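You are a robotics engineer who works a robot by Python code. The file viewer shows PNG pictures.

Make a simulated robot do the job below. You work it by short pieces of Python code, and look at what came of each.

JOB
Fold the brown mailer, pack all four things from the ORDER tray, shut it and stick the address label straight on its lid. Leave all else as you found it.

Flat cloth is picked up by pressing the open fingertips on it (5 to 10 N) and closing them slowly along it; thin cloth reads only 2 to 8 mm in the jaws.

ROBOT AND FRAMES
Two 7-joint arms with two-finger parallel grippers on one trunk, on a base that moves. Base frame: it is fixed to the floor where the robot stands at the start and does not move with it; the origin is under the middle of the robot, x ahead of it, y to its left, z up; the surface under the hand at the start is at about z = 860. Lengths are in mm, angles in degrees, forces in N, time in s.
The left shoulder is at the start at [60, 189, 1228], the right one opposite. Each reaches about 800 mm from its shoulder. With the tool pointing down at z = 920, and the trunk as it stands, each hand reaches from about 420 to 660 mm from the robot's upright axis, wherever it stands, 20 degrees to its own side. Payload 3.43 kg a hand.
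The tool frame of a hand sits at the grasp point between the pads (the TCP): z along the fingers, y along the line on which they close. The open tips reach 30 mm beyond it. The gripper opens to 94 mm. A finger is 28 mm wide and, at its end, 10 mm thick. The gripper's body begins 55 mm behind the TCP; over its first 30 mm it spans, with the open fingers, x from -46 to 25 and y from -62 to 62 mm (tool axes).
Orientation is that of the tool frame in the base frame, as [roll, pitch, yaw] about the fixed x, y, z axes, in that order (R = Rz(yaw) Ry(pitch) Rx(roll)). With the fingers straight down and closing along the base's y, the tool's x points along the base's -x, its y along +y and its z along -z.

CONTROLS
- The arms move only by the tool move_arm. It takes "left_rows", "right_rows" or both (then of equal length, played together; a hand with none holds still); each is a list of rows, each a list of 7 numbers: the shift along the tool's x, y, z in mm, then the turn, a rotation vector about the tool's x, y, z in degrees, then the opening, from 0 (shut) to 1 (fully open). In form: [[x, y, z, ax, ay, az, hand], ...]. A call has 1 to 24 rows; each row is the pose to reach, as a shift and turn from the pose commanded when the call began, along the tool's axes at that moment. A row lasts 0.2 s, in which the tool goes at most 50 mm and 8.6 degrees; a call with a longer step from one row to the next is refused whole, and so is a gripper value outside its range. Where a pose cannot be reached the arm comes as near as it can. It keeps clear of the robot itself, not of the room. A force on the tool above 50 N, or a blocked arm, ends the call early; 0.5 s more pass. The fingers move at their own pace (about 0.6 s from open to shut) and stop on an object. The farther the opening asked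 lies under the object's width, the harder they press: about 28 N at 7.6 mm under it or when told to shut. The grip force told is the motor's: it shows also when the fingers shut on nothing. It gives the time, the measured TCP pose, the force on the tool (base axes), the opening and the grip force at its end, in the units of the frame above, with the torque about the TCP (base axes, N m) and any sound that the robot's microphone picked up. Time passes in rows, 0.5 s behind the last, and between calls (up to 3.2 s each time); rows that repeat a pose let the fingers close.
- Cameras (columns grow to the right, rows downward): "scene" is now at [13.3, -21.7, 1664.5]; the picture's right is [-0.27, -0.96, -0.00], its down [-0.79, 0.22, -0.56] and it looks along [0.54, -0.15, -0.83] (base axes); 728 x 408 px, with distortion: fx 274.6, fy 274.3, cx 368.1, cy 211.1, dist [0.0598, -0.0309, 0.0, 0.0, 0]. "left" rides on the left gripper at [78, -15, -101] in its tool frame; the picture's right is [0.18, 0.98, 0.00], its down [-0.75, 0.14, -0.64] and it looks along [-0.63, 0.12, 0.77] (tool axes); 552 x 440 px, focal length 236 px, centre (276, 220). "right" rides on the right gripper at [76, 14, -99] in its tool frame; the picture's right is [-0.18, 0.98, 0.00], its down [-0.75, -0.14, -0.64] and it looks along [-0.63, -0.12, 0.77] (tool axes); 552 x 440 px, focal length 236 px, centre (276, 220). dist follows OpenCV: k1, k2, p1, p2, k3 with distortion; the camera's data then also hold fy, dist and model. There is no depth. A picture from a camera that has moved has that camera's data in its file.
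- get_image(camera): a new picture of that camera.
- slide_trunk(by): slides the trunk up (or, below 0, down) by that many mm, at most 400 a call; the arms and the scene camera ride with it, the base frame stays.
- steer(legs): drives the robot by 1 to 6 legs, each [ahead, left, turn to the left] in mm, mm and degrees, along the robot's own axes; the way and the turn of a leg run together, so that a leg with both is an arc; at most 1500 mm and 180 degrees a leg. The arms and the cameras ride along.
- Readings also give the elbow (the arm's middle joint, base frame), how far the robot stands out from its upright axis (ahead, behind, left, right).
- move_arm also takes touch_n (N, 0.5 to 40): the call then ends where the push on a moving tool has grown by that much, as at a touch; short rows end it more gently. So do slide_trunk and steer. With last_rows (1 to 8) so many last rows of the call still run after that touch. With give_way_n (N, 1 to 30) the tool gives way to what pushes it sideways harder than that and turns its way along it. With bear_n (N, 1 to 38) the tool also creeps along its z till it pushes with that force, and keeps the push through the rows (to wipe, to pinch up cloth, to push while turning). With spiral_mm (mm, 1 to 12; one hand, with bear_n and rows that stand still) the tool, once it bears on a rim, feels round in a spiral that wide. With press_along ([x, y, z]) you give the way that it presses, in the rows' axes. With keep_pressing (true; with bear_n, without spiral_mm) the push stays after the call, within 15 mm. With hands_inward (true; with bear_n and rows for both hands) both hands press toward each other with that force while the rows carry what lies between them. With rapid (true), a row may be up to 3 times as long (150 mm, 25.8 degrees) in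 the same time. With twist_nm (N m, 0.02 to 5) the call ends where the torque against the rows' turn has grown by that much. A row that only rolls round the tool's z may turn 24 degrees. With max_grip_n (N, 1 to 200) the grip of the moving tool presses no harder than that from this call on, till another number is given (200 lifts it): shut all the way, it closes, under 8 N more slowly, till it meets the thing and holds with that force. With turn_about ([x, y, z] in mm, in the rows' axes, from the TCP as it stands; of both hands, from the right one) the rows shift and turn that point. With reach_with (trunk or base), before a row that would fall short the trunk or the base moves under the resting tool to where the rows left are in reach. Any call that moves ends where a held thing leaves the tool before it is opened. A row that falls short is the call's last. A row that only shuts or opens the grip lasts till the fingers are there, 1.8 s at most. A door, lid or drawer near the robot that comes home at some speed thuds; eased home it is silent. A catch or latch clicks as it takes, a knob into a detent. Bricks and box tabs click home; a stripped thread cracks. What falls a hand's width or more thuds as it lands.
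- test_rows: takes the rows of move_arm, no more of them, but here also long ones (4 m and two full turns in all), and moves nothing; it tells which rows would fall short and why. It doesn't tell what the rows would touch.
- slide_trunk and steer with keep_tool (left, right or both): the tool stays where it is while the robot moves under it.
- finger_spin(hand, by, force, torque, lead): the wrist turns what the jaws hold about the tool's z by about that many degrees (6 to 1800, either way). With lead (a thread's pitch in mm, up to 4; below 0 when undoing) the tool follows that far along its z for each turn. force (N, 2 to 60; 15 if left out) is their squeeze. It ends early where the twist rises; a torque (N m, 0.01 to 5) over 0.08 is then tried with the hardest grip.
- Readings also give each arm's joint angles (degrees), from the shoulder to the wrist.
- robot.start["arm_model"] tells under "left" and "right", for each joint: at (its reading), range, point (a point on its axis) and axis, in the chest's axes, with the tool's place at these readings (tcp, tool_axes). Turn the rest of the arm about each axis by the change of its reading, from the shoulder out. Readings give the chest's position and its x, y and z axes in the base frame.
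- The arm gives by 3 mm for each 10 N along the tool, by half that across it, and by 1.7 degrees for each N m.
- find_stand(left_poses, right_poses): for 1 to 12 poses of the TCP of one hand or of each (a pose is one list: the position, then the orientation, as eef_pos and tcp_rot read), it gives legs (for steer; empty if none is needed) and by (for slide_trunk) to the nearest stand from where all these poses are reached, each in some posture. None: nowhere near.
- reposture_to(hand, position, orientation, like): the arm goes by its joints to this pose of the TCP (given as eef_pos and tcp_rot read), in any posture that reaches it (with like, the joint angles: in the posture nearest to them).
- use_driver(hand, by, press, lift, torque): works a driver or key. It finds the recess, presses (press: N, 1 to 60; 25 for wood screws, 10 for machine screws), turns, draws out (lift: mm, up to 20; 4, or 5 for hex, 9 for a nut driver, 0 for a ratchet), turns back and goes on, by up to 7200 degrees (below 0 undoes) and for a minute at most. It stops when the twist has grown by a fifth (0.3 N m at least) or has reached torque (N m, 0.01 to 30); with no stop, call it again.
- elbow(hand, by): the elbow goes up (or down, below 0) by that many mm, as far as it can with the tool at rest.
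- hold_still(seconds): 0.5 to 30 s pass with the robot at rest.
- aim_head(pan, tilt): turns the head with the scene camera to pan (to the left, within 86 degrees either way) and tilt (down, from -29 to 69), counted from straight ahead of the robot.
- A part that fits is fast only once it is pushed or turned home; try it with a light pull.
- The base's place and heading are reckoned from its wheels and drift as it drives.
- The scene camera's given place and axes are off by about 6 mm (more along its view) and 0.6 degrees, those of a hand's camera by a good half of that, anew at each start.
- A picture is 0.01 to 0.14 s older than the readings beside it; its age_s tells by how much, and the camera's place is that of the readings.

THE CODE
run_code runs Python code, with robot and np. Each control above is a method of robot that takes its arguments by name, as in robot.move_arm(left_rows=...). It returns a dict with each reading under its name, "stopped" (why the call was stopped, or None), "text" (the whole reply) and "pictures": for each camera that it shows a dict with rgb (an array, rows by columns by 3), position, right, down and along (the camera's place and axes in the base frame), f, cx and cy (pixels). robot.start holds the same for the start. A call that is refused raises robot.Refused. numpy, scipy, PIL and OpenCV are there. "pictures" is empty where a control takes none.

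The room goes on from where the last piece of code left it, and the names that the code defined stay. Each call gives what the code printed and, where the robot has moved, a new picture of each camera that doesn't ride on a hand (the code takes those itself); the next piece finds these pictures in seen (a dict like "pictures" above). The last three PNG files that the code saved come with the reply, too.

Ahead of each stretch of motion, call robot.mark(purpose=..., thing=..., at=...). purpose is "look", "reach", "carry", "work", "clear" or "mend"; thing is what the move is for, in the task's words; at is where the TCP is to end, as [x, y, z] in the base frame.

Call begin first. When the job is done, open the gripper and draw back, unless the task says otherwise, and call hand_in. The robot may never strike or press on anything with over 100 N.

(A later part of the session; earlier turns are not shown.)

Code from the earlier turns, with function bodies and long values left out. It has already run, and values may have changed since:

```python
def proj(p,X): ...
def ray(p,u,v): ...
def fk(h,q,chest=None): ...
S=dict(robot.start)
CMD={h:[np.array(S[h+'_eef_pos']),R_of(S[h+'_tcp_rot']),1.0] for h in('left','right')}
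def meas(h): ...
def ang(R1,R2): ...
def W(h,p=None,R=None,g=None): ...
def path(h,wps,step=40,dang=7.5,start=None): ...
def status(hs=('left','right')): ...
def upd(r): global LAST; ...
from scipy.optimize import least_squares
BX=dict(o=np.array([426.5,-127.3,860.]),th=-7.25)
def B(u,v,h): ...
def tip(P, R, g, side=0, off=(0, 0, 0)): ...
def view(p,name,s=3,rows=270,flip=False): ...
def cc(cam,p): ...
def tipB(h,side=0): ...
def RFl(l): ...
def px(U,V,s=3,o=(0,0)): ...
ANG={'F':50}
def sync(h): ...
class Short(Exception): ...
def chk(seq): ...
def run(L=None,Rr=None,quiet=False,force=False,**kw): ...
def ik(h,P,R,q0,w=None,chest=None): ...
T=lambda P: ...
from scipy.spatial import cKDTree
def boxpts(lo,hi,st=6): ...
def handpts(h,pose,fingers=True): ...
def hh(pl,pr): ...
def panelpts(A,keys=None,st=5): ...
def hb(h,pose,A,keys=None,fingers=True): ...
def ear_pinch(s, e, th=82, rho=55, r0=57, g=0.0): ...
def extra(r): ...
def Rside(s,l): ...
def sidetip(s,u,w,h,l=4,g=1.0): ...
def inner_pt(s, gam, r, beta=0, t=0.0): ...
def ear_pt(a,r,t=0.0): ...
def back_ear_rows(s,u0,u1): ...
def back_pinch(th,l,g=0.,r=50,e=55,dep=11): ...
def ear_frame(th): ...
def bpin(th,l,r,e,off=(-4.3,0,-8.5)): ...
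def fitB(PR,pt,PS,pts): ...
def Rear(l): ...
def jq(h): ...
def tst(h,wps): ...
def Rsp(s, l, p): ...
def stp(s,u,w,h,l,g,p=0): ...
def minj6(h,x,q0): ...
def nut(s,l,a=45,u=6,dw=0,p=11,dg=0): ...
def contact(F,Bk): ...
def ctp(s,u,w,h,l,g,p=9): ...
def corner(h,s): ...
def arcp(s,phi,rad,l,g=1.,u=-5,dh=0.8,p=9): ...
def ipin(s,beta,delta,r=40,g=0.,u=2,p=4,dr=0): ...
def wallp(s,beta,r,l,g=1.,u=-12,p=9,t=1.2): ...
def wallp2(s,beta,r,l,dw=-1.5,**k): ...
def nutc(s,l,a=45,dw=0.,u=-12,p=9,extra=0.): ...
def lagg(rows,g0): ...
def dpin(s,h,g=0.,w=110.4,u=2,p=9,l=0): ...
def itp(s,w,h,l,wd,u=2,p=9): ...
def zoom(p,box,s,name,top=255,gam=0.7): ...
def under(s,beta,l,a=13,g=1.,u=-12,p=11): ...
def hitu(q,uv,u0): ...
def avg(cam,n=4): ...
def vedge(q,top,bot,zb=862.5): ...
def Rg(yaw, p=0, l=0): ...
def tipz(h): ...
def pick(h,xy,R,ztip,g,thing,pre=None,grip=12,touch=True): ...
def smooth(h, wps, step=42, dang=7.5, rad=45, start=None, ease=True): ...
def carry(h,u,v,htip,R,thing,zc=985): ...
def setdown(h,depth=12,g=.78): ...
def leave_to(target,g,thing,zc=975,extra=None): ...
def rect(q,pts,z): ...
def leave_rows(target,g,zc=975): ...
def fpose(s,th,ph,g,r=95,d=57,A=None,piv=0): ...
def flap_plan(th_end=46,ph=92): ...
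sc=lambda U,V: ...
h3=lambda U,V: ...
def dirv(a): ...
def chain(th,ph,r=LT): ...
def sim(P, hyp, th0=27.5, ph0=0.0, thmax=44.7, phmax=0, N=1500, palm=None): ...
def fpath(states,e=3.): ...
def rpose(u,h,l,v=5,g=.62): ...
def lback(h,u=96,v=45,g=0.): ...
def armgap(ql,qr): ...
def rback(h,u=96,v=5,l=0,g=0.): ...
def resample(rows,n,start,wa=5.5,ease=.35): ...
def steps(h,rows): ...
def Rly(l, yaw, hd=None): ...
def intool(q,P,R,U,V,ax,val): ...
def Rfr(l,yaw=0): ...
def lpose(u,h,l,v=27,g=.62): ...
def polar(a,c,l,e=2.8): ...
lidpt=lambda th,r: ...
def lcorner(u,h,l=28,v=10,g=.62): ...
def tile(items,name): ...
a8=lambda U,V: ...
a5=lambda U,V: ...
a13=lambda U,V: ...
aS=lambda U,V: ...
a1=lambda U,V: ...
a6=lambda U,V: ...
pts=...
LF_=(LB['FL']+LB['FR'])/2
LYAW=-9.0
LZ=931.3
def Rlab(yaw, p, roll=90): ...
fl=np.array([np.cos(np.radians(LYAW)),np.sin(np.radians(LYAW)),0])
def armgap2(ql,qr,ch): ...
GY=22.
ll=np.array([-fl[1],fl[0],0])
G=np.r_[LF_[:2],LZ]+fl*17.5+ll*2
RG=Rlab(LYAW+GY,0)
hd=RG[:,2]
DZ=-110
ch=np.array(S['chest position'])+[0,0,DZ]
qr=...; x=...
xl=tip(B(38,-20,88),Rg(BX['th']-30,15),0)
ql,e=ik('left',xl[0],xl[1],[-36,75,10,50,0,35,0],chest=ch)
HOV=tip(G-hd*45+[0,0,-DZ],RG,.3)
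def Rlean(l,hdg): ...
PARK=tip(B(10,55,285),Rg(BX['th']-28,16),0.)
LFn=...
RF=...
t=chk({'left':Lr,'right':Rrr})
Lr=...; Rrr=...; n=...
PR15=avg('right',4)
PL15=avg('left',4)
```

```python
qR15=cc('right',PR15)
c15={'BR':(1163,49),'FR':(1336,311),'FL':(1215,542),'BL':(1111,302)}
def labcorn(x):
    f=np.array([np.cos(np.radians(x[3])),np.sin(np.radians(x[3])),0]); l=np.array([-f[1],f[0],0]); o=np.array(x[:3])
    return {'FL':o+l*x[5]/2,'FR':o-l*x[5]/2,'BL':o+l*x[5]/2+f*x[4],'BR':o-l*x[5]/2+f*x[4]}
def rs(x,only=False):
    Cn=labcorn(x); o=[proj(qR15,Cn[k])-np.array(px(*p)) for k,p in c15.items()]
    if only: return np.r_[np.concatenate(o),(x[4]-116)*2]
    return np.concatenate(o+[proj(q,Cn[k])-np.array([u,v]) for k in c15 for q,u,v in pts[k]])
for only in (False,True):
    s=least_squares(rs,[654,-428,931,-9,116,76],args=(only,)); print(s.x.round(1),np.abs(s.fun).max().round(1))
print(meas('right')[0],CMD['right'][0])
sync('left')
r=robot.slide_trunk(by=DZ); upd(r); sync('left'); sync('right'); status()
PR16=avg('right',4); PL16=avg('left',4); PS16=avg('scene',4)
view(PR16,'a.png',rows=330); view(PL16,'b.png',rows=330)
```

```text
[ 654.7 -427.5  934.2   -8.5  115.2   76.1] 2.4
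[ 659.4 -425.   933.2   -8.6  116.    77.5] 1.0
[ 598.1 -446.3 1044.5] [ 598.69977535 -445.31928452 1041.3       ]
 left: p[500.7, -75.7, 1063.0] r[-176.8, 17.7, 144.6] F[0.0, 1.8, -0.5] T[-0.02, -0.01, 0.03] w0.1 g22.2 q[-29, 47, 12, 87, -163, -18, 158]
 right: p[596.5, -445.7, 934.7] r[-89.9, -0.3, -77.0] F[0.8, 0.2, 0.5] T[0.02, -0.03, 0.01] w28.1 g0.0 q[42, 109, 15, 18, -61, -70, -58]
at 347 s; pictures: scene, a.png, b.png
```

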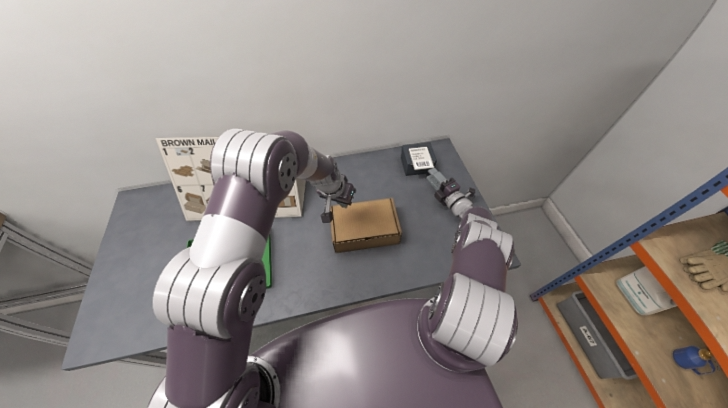

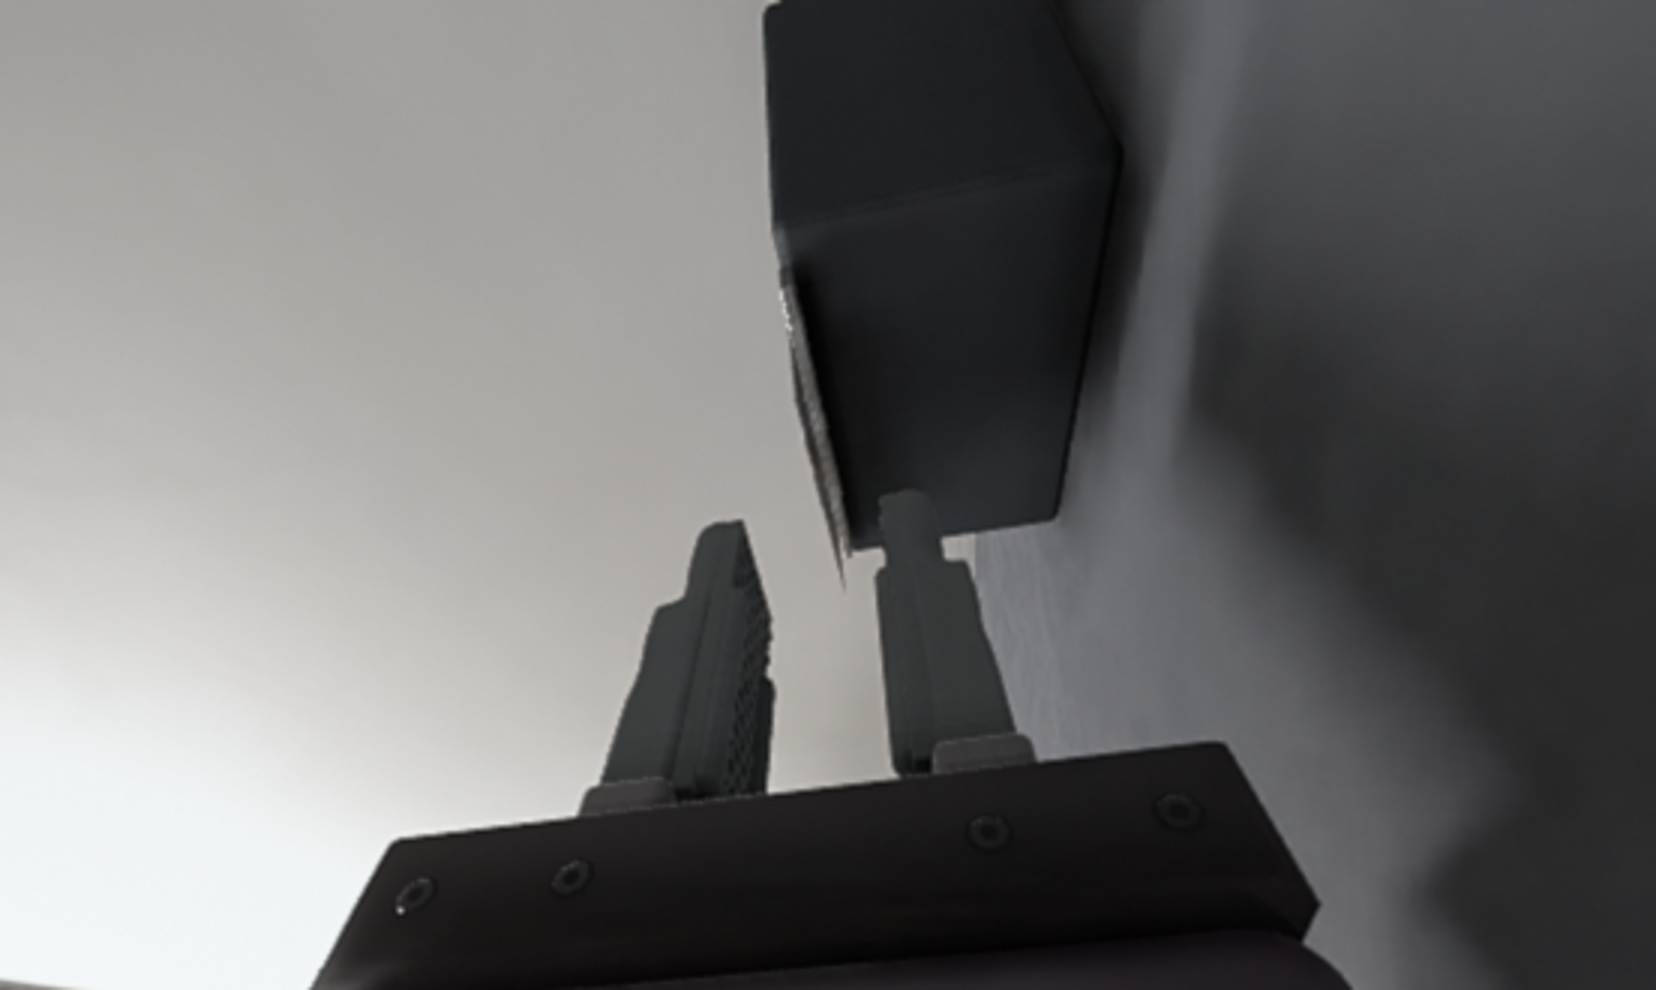

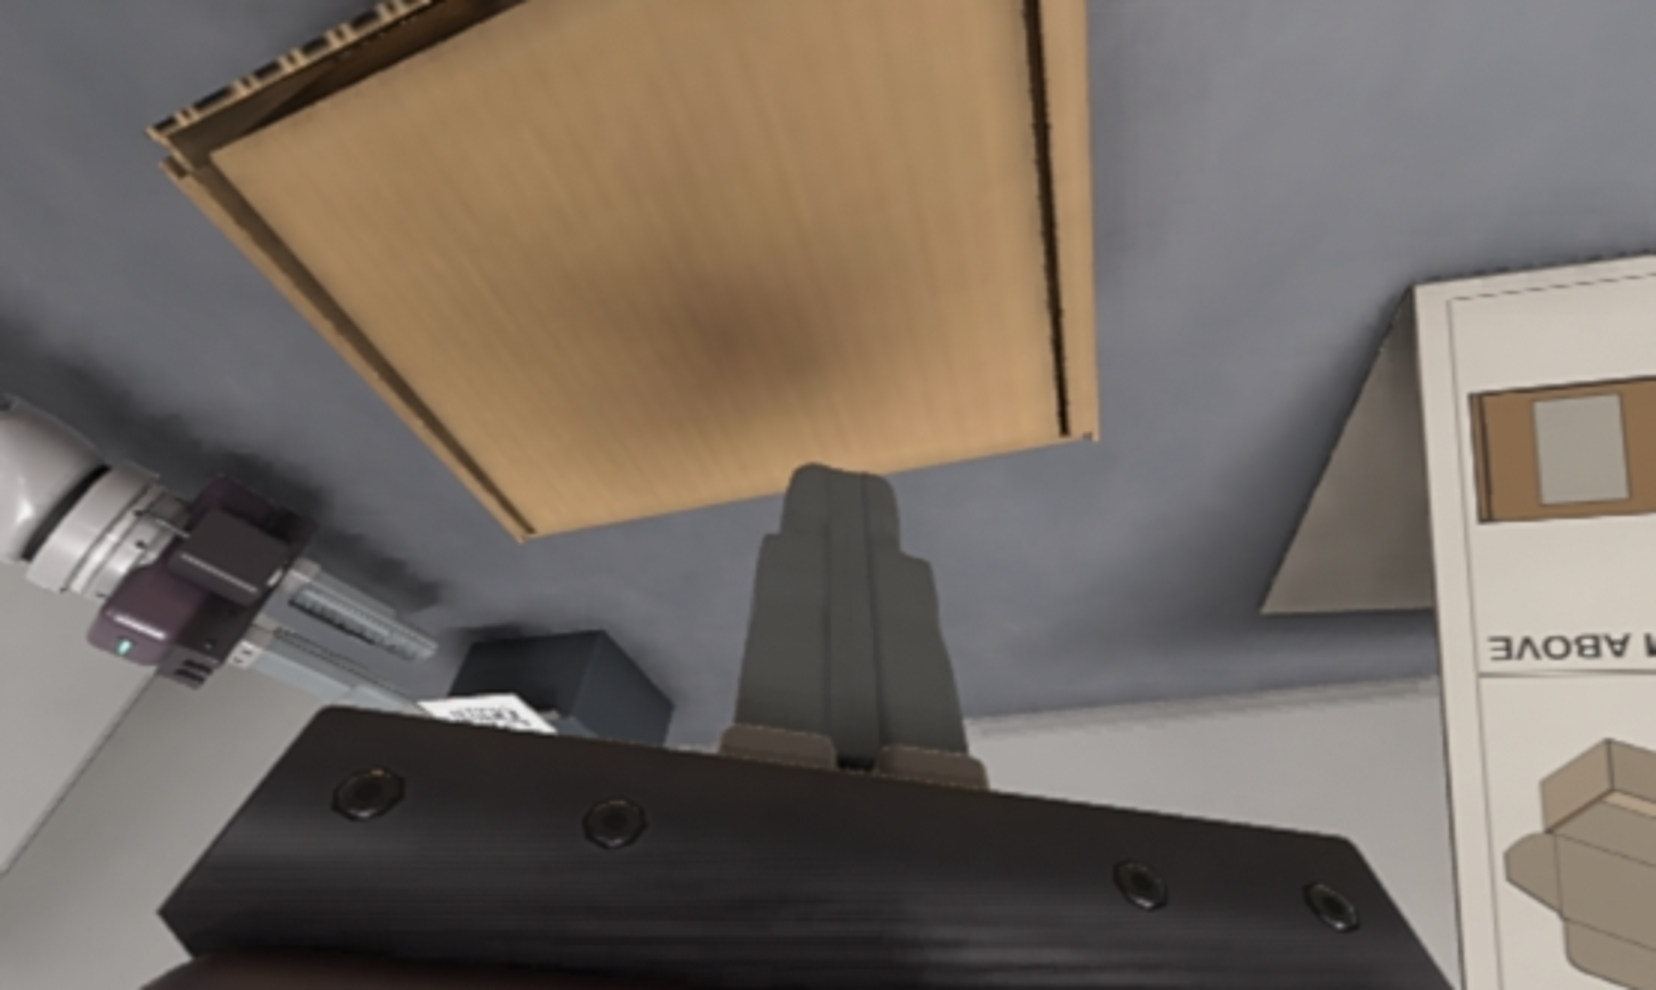

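```python
q=cc('right',PR16); P_,R_=meas('right'); Cn=labcorn([655.5,-427,933,-8.6,116,76])
for k,p in [('FL',(846,592)),('FR',(797,402))]:
    d=ray(q,*px(*p)); t=np.linalg.norm(Cn[k][:2]-q['position'][:2])/np.linalg.norm(d[:2]); X=q['position']+d*t; print(k,X.round(1),Cn[k].round(1),(R_.T@(X-P_)).round(1))
# jaws' inner faces at the tips, near side and far side
for n,p,ax,val in [('upper near',(742,521),2,30),('lower near',(882,496),2,30)]: print(n,intool(q,P_,R_,*p,ax,val))
print(q['position'].round(1),(R_.T@(q['position']-P_)).round(1))
zoom(PR16,(230,70,320,215),7,'a.png',top=200,gam=.7)
```

```text
FL [ 662.8 -390.9  935. ] [ 661.2 -389.4  933. ] [-38.5  -0.4  76.9]
FR [ 650.3 -465.3  934.7] [ 649.8 -464.6  933. ] [31.2  0.2 48. ]
upper near [ 14.9 -14.6  30. ]
lower near [15.2 15.3 30. ]
[ 513.7 -550.3  918.4] [  83.3   16.5 -104.2]
at 347 s; pictures: a.png
```

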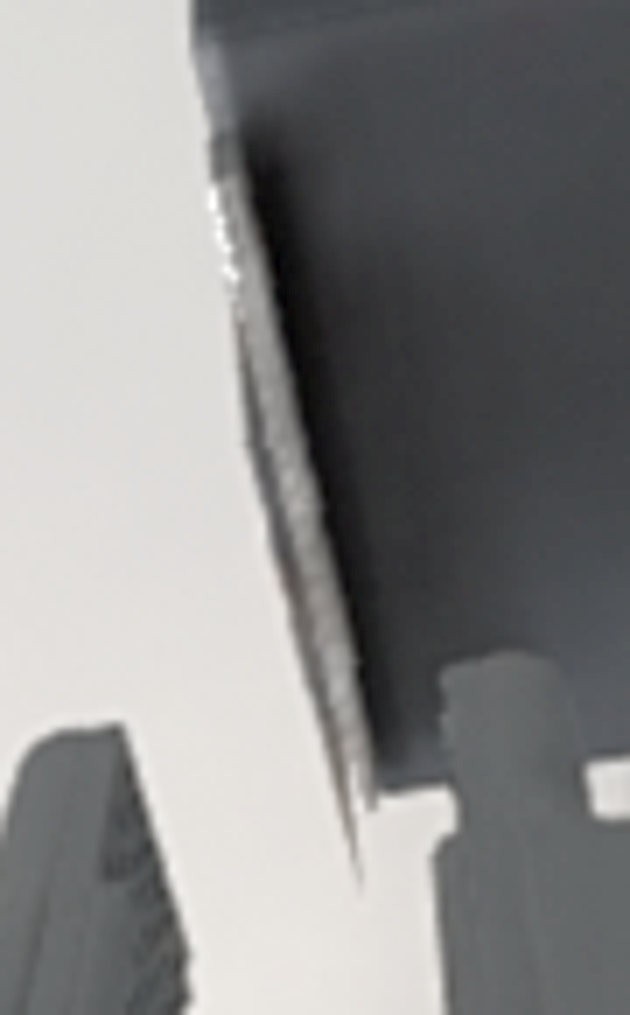

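```python
c=CMD['right']; tg=W('right',c[0]+c[1][:,2]*47.5,None,.16)
Rrr=path('right',[tg],step=10)
robot.mark(purpose='reach',thing='address label',at=list(map(float,tg[0])))
r=run(Rr=Rrr,touch_n=4); print(r['stopped'])
PR17=avg('right',4); PS17=avg('scene',4)
q=cc('right',PR17); P_,R_=meas('right')
zoom(PR17,(220,50,340,230),6,'a.png',top=200,gam=.7); zoom(PS17,(390,135,470,205),12,'b.png')
```

```text
right hand would fall short: row 3, 4, 5 (row 3: the arm would meet the robot's body; short by 5.0 mm and 0.0 degrees; the last pose is in reach with the trunk moved by -100.0 mm; with reach_with the robot looks for a place from which the rows are in reach)
Traceback (most recent call last):
  File "code185", line 4, in <module>
    r=run(Rr=Rrr,touch_n=4); print(r['stopped'])
  File "code27", line 16, in run
    if 'every row is in reach' not in t: print(t); raise Short('test failed')
                                                   ^^^^^^^^^^^^^^^^^^^^^^^^^^
Short: test failed
at 347 s; pictures: scene
```

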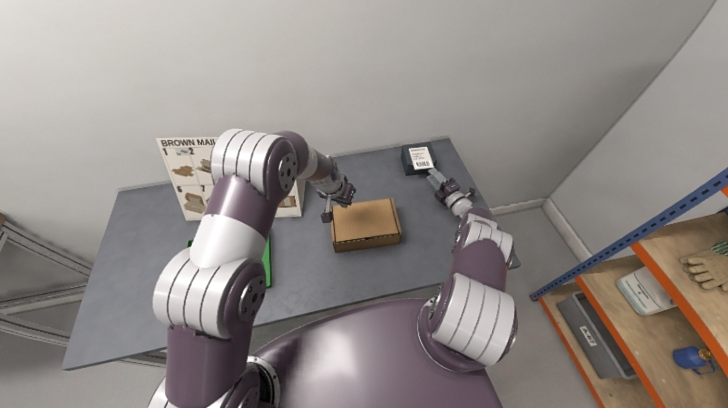

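```python
p_before=meas('right')[0].copy(); print(tipB('left').round(1))
robot.mark(purpose='reach',thing='address label',at=list(map(float,tg[0])))
r=robot.slide_trunk(by=-50,keep_tool='right'); upd(r); print(r['stopped'],extra(r)[:200]); sync('left'); sync('right'); status(); print((meas('right')[0]-p_before).round(1))
PR17=avg('right',3); q=cc('right',PR17); P_,R_=meas('right')
print(tst('right',[tg]))
zoom(PR17,(230,70,320,215),7,'a.png',top=200,gam=.7)
```

```text
[  8.1  56.5 174.5]
None right hand out of reach, approached as far as the arm can: row 1
 left: p[501.1, -76.0, 1036.6] r[-176.8, 17.7, 144.6] F[-0.4, -0.8, -0.1] T[0.01, 0.02, -0.03] w0.1 g22.2 q[-29, 46, 18, 82, -162, -17, 157]
 right: p[597.4, -445.3, 934.8] r[-89.9, -0.2, -77.0] F[-0.3, 0.9, -0.4] T[0.02, 0.02, 0.01] w28.1 g0.1 q[42, 102, 21, 23, -60, -71, -61]
[0.9 0.4 0.1]
right hand would fall short: row 1 (row 1: the arm would meet the robot's body; short by 6.0 mm and 0.0 degrees; the last pose is in reach with the trunk moved by -100.0 mm; with reach_with the robot looks for a place from which the rows are in reach)
at 349 s; pictures: scene, a.png
```

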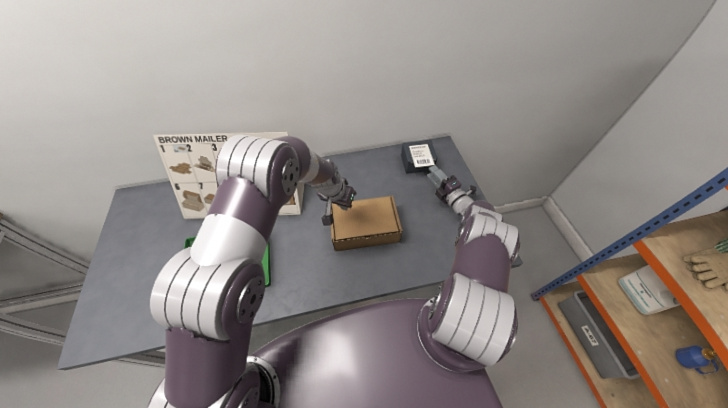

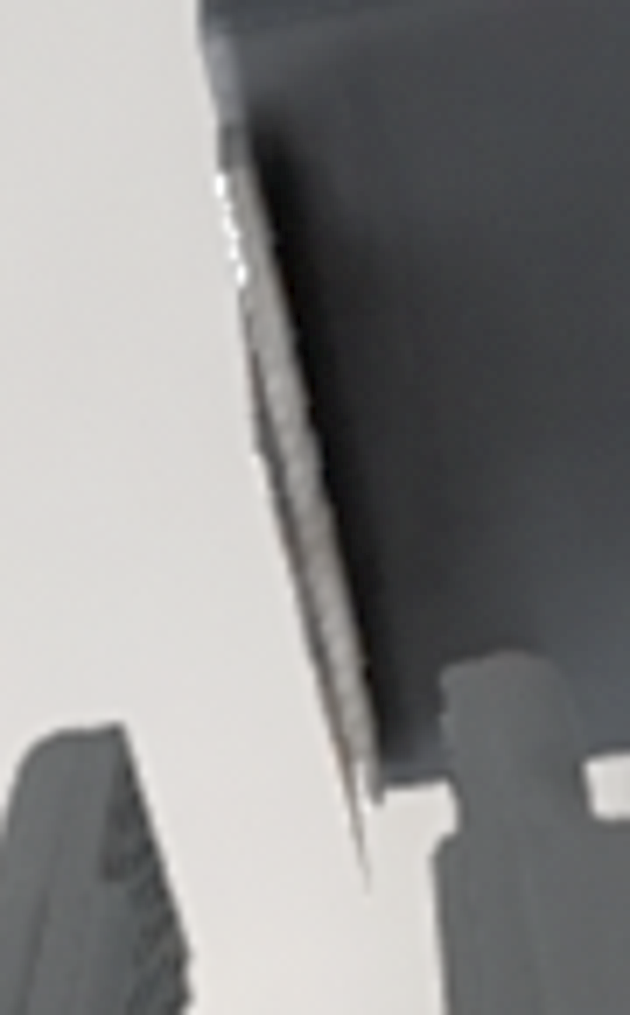

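```python
print(tipB('left').round(1),S['chest position'])
r=robot.slide_trunk(by=-28,keep_tool='right'); upd(r); print(r['stopped'],extra(r)[:200]); sync('left'); sync('right'); status(); print((meas('right')[0]-p_before).round(1),tipB('left').round(1),S['chest position'])
print(chk({'right':path('right',[tg],step=10)}))
PR17=avg('right',3); q=cc('right',PR17); P_,R_=meas('right')
zoom(PR17,(230,70,320,215),7,'a.png',top=200,gam=.7)
```

```text
[  8.6  56.2 148.1] [2.6, -2.2, 1286.3]
None 
 left: p[499.7, -75.8, 1008.9] r[-176.8, 17.7, 144.6] F[0.4, 0.2, -0.6] T[0.03, 0.02, 0.03] w0.1 g22.3 q[-29, 44, 24, 78, -163, -18, 157]
 right: p[597.7, -446.1, 935.7] r[-89.9, -0.2, -77.0] F[0.5, 1.0, 0.1] T[0.01, 0.0, 0.0] w28.1 g0.0 q[42, 93, 26, 29, -59, -72, -64]
[ 1.2 -0.4  1. ] [  7.1  56.2 120.4] [1.6, -1.9, 1265.9]
every row is in reach
at 350 s; pictures: scene, a.png
```

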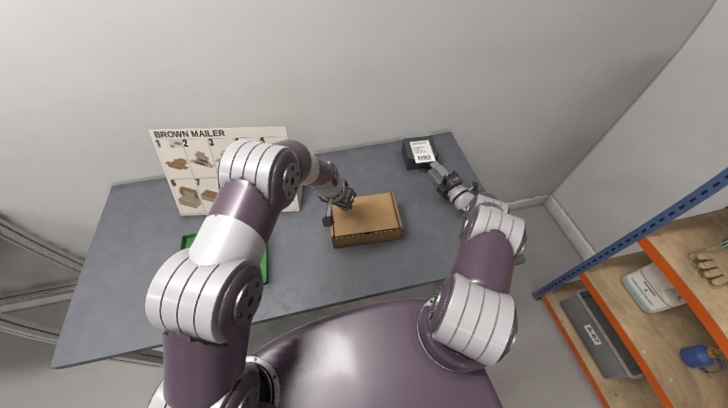

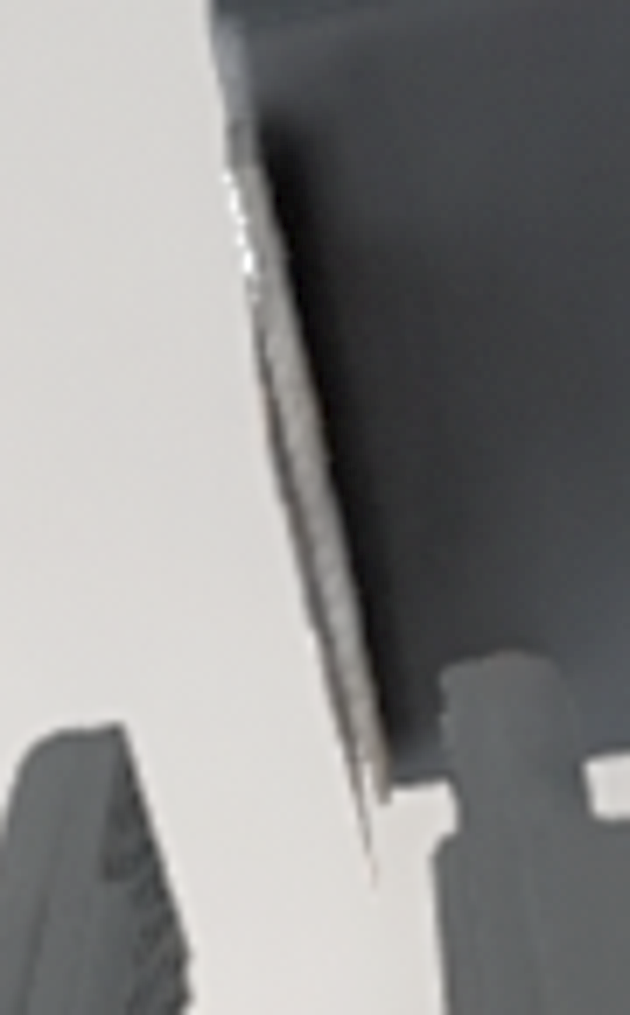

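```python
c=CMD['right']; tg=W('right',c[0]+c[1][:,2]*47+[0,0,-1.8],None,.16)
robot.mark(purpose='reach',thing='address label',at=list(map(float,tg[0])))
r=run(Rr=path('right',[tg],step=10),touch_n=4); print(r['stopped'])
PR17=avg('right',4); PS17=avg('scene',4)
zoom(PR17,(220,50,340,230),6,'a.png',top=200,gam=.7); zoom(PS17,(390,125,470,195),12,'b.png')
```

```text
right: p[643.7, -435.1, 932.7] r[-89.9, -0.2, -76.9] F[1.1, 0.1, 0.6] T[0.03, 0.0, -0.01] w15.5 g0.0 q[37, 106, 12, 20, -58, -65, -56]
None
at 353 s; pictures: scene, a.png, b.png
```

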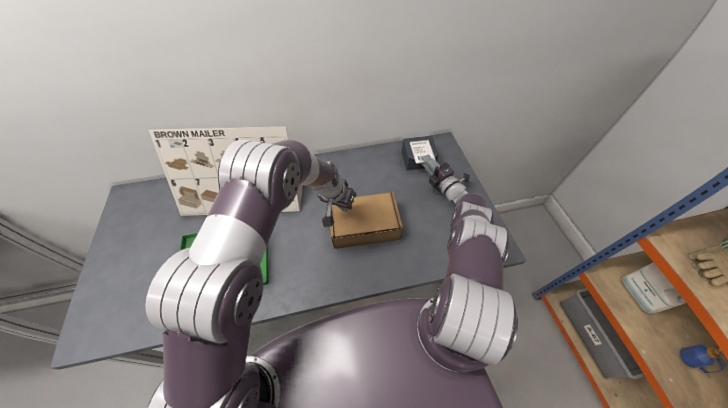

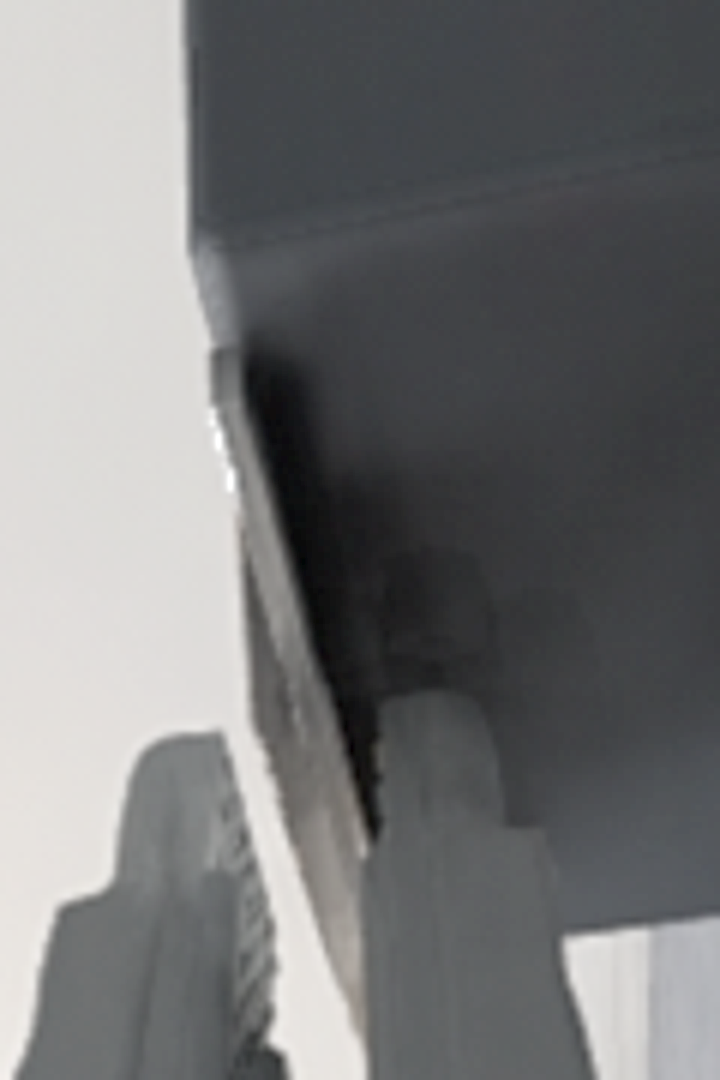

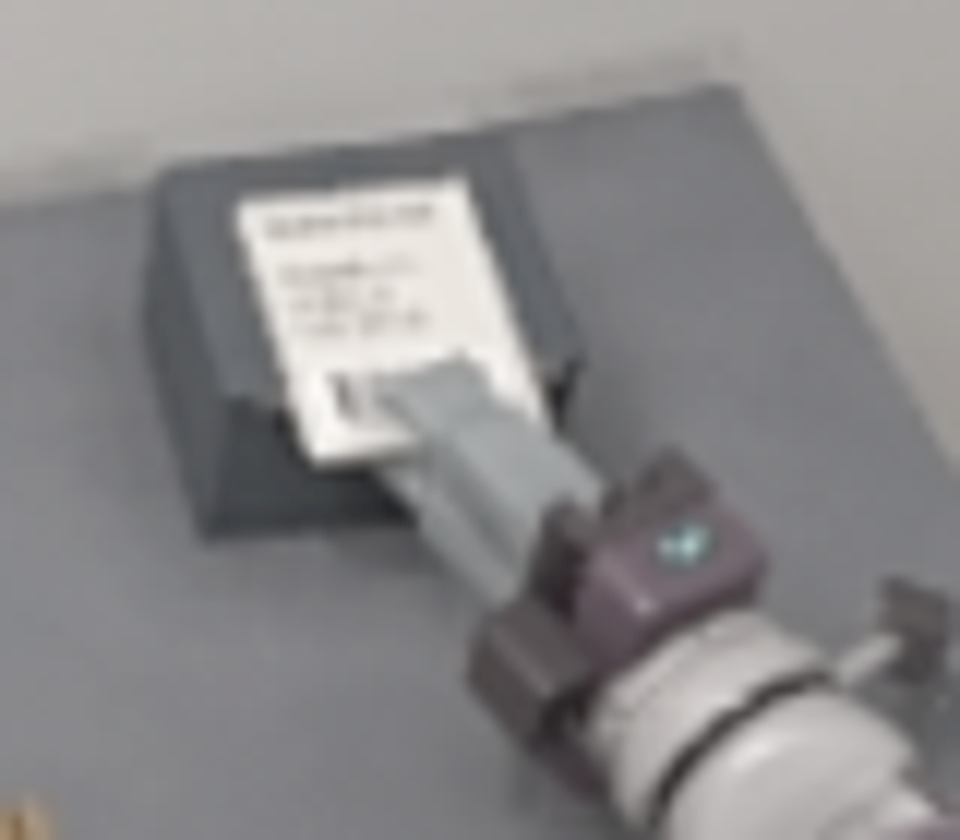

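```python
c=W('right',None,None,0.)
r=run(Rr=[c,c,c])
PR18=avg('right',4); PS18=avg('scene',4)
zoom(PR18,(220,50,340,230),6,'a.png',top=200,gam=.7); zoom(PS18,(390,125,470,195),12,'b.png')
```

```text
right: p[643.5, -437.3, 933.8] r[-89.6, -0.1, -76.7] F[-2.6, 1.1, 2.1] T[0.08, -0.13, 0.18] w0.4 g26.6 q[37, 107, 11, 20, -58, -65, -56]
at 354 s; pictures: scene, a.png, b.png
```

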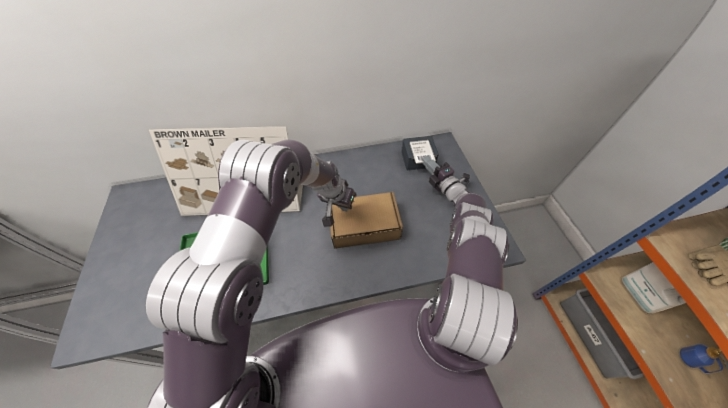

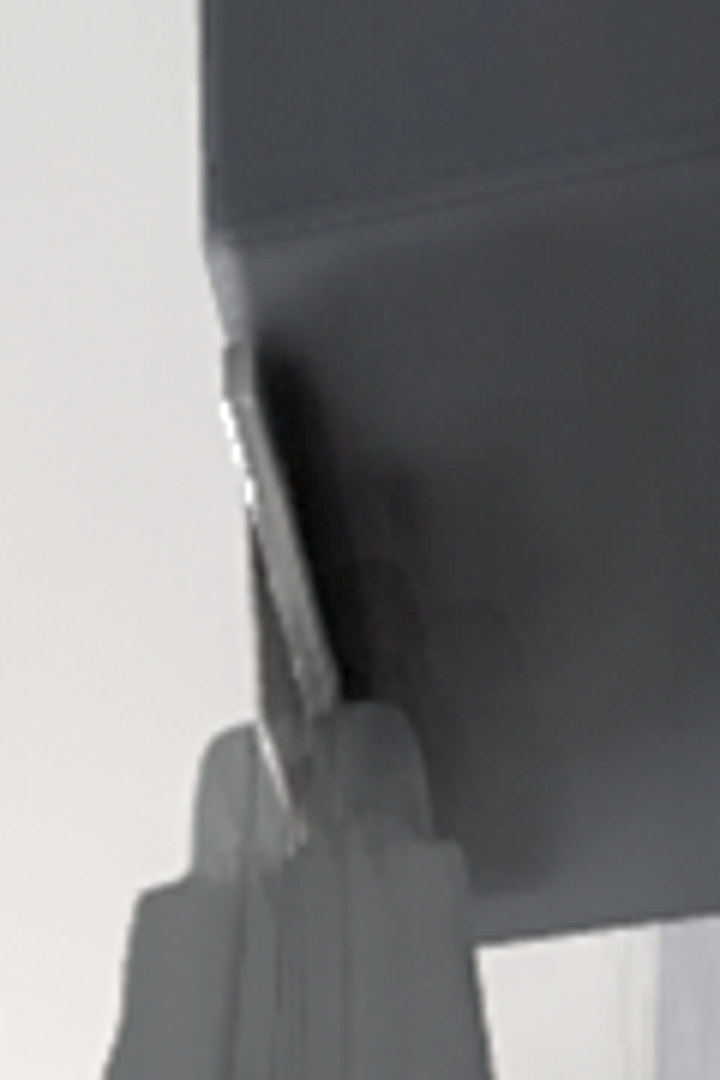

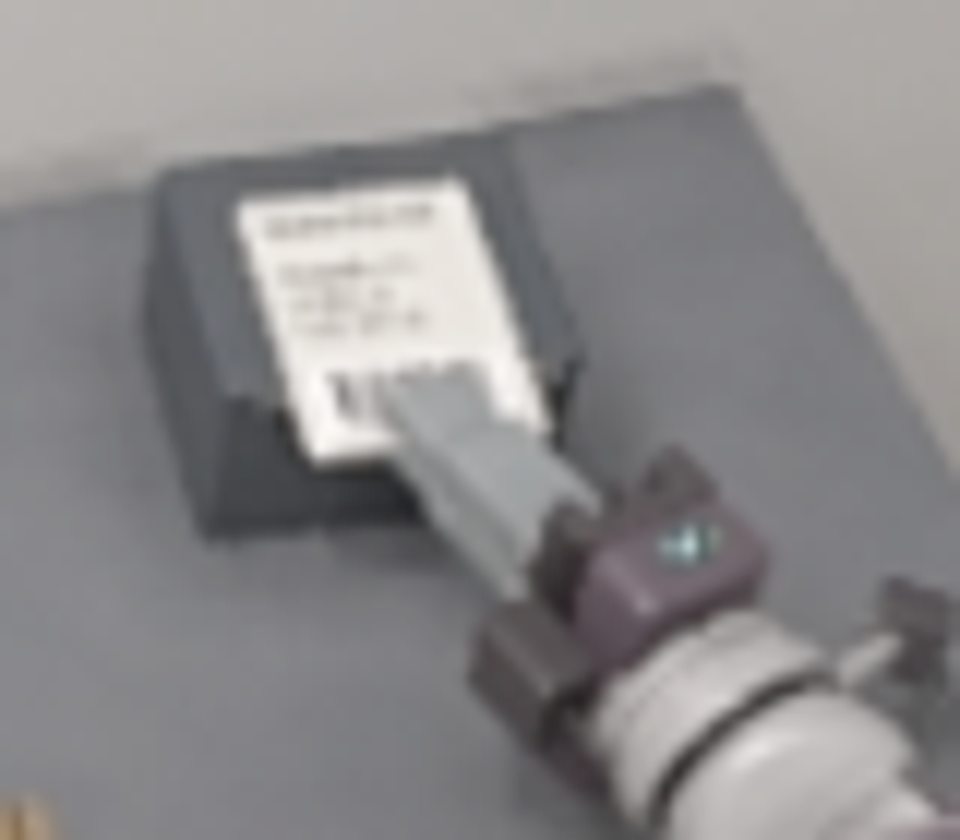

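```python
RGRIP=meas('right')[1].copy(); PGRIP=meas('right')[0].copy()
c=CMD['right']; Rrr=[W('right',c[0]-fl*d+[0,0,z]) for d,z in [(3,1),(7,2.2),(12,4),(18,6),(25,9)]]
robot.mark(purpose='carry',thing='address label',at=list(map(float,tip(B(-40,-18,99),Rlab(BX['th']+GY,7),0)[0])))
r=run(Rr=Rrr,touch_n=14); print(r['stopped'])
PR19=avg('right',4); PS19=avg('scene',4)
zoom(PR19,(200,20,380,230),5,'a.png',top=200,gam=.7); zoom(PS19,(390,125,470,195),12,'b.png')
```

```text
right: p[617.8, -432.0, 942.9] r[-90.0, -0.3, -76.9] F[-0.3, -0.2, 0.5] T[0.0, 0.03, -0.01] w0.4 g26.8 q[39, 92, 26, 28, -57, -70, -63]
None
at 355 s; pictures: scene, a.png, b.png
```

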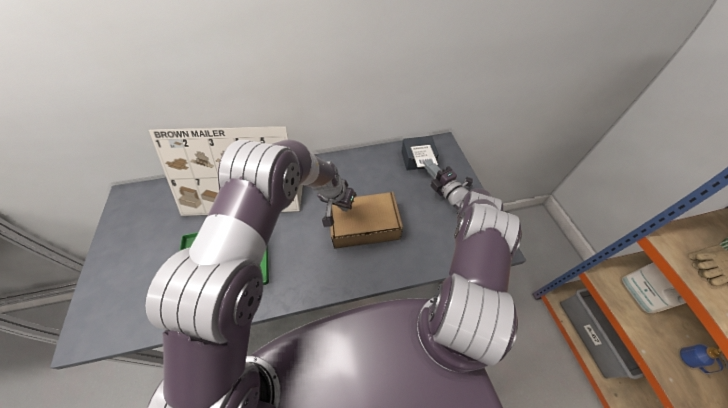

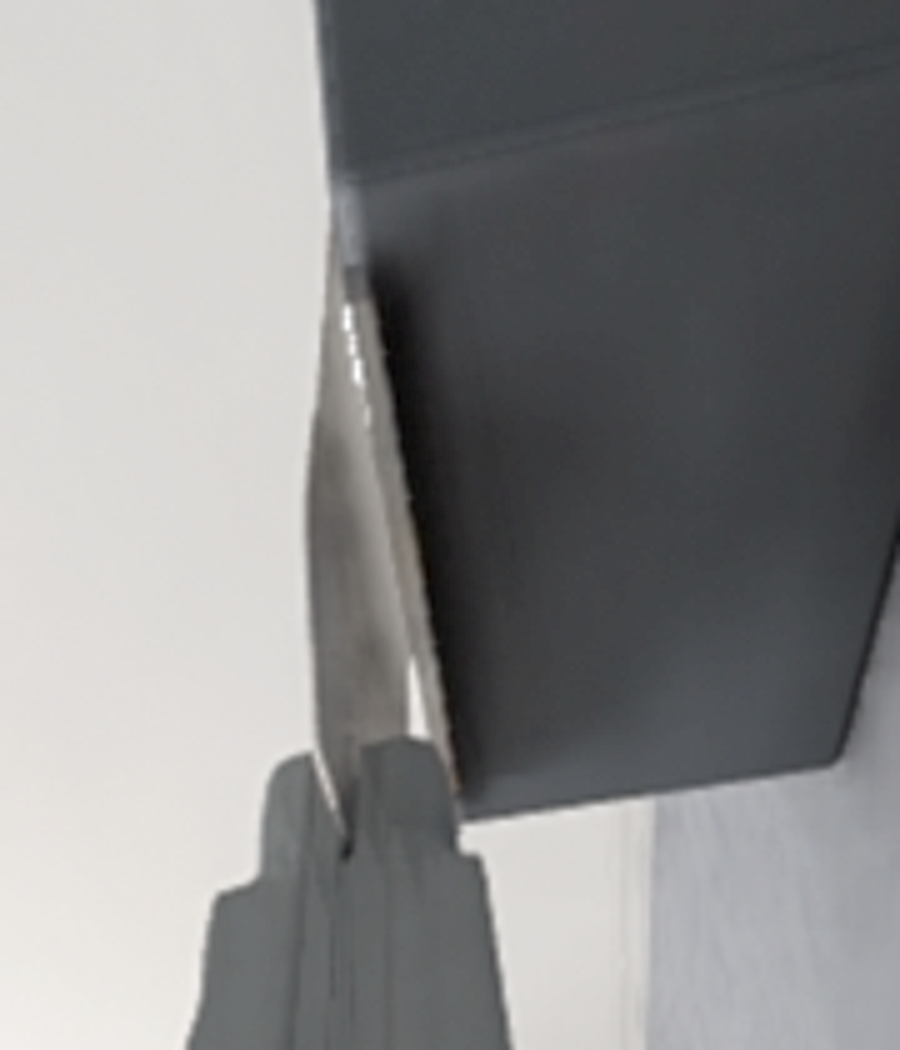

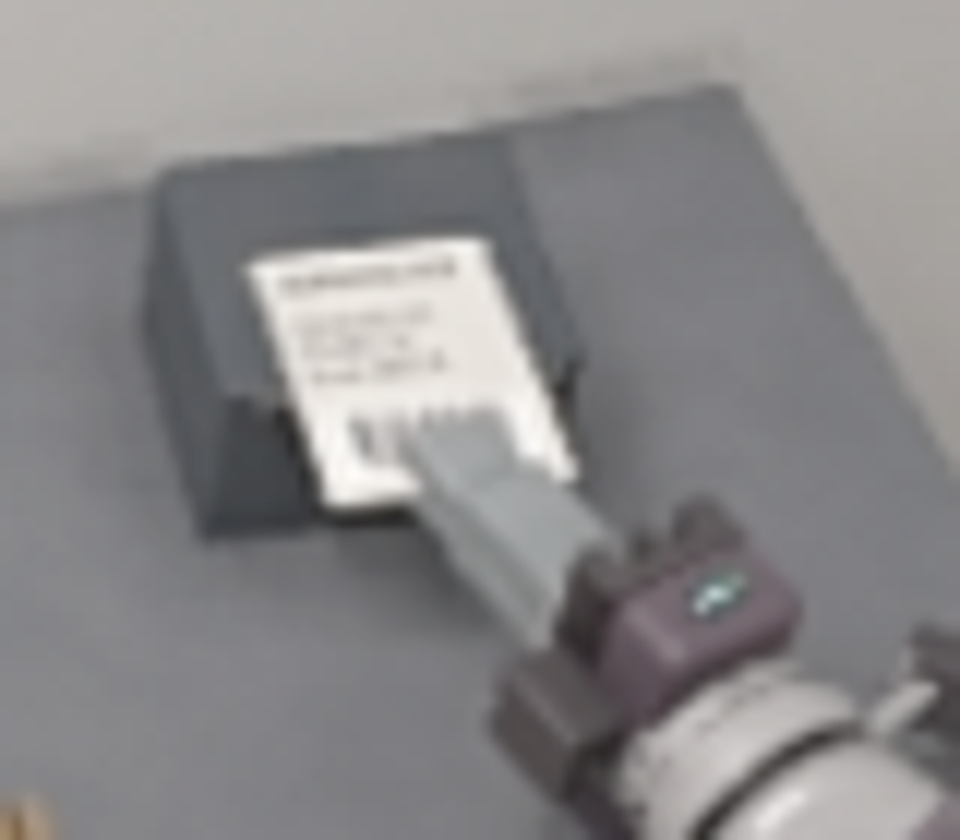

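```python
for dz in (60,90,120):
    ch=np.array(S['chest position'])+[0,0,dz]
    for p in (0,7):
        x=tip(B(-40,-18,100),Rlab(BX['th']+GY,p),0); qr,e=ik('right',x[0],x[1],[7,74,38,103,-23,-110,-103],chest=ch); print(dz,p,qr.round(0),round(e,1))
    xl=tip(B(38,-20,88),Rg(BX['th']-15,18),0); ql,e=ik('left',xl[0],xl[1],[-36,75,10,50,0,35,0],chest=ch); print('  L',ql.round(0),round(e,1),armgap2(ql,qr,ch))
r=robot.slide_trunk(by=90); upd(r); sync('left'); sync('right'); status(); print(S['chest position'])
PR20=avg('right',4); PS20=avg('scene',4); PL20=avg('left',4)
view(PR20,'a.png',rows=330); zoom(PS20,(390,135,470,205),12,'b.png'); view(PL20,'c.png',rows=330)
```

```text
60 0 [   7.   82.   50.   75.  -23. -115. -100.] 0.0
60 7 [   6.   84.   36.   93.  -23. -113. -102.] 0.0
  L [-39.  70.  17.  53. -13.  24.  27.] 0.0 144.71985435035546
90 0 [   7.   93.   40.   74.  -23. -115. -100.] 0.0
90 7 [   6.   90.   34.   86.  -22. -112. -101.] 0.0
  L [-39.  76.  16.  48. -13.  23.  28.] 0.0 148.5880302825359
120 0 [   7.  103.   29.   74.  -23. -114. -100.] 0.0
120 7 [   6.   97.   32.   80.  -22. -110. -100.] 0.0
  L [-39.  82.  14.  44. -13.  23.  28.] 0.0 153.33827561178762
 left: p[501.2, -76.2, 1097.3] r[-176.8, 17.7, 144.6] F[-0.6, 0.8, -0.5] T[0.02, -0.01, 0.01] w0.1 g21.3 q[-29, 44, 23, 79, -163, -18, 157]
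 right: p[617.6, -431.4, 1031.9] r[-90.1, -0.2, -76.9] F[0.2, -0.4, 0.1] T[-0.02, 0.03, -0.01] w0.4 g26.0 q[39, 92, 27, 28, -57, -70, -63]
[3.2, -2.2, 1354.4]
at 357 s; pictures: scene, a.png, b.png, c.png
```

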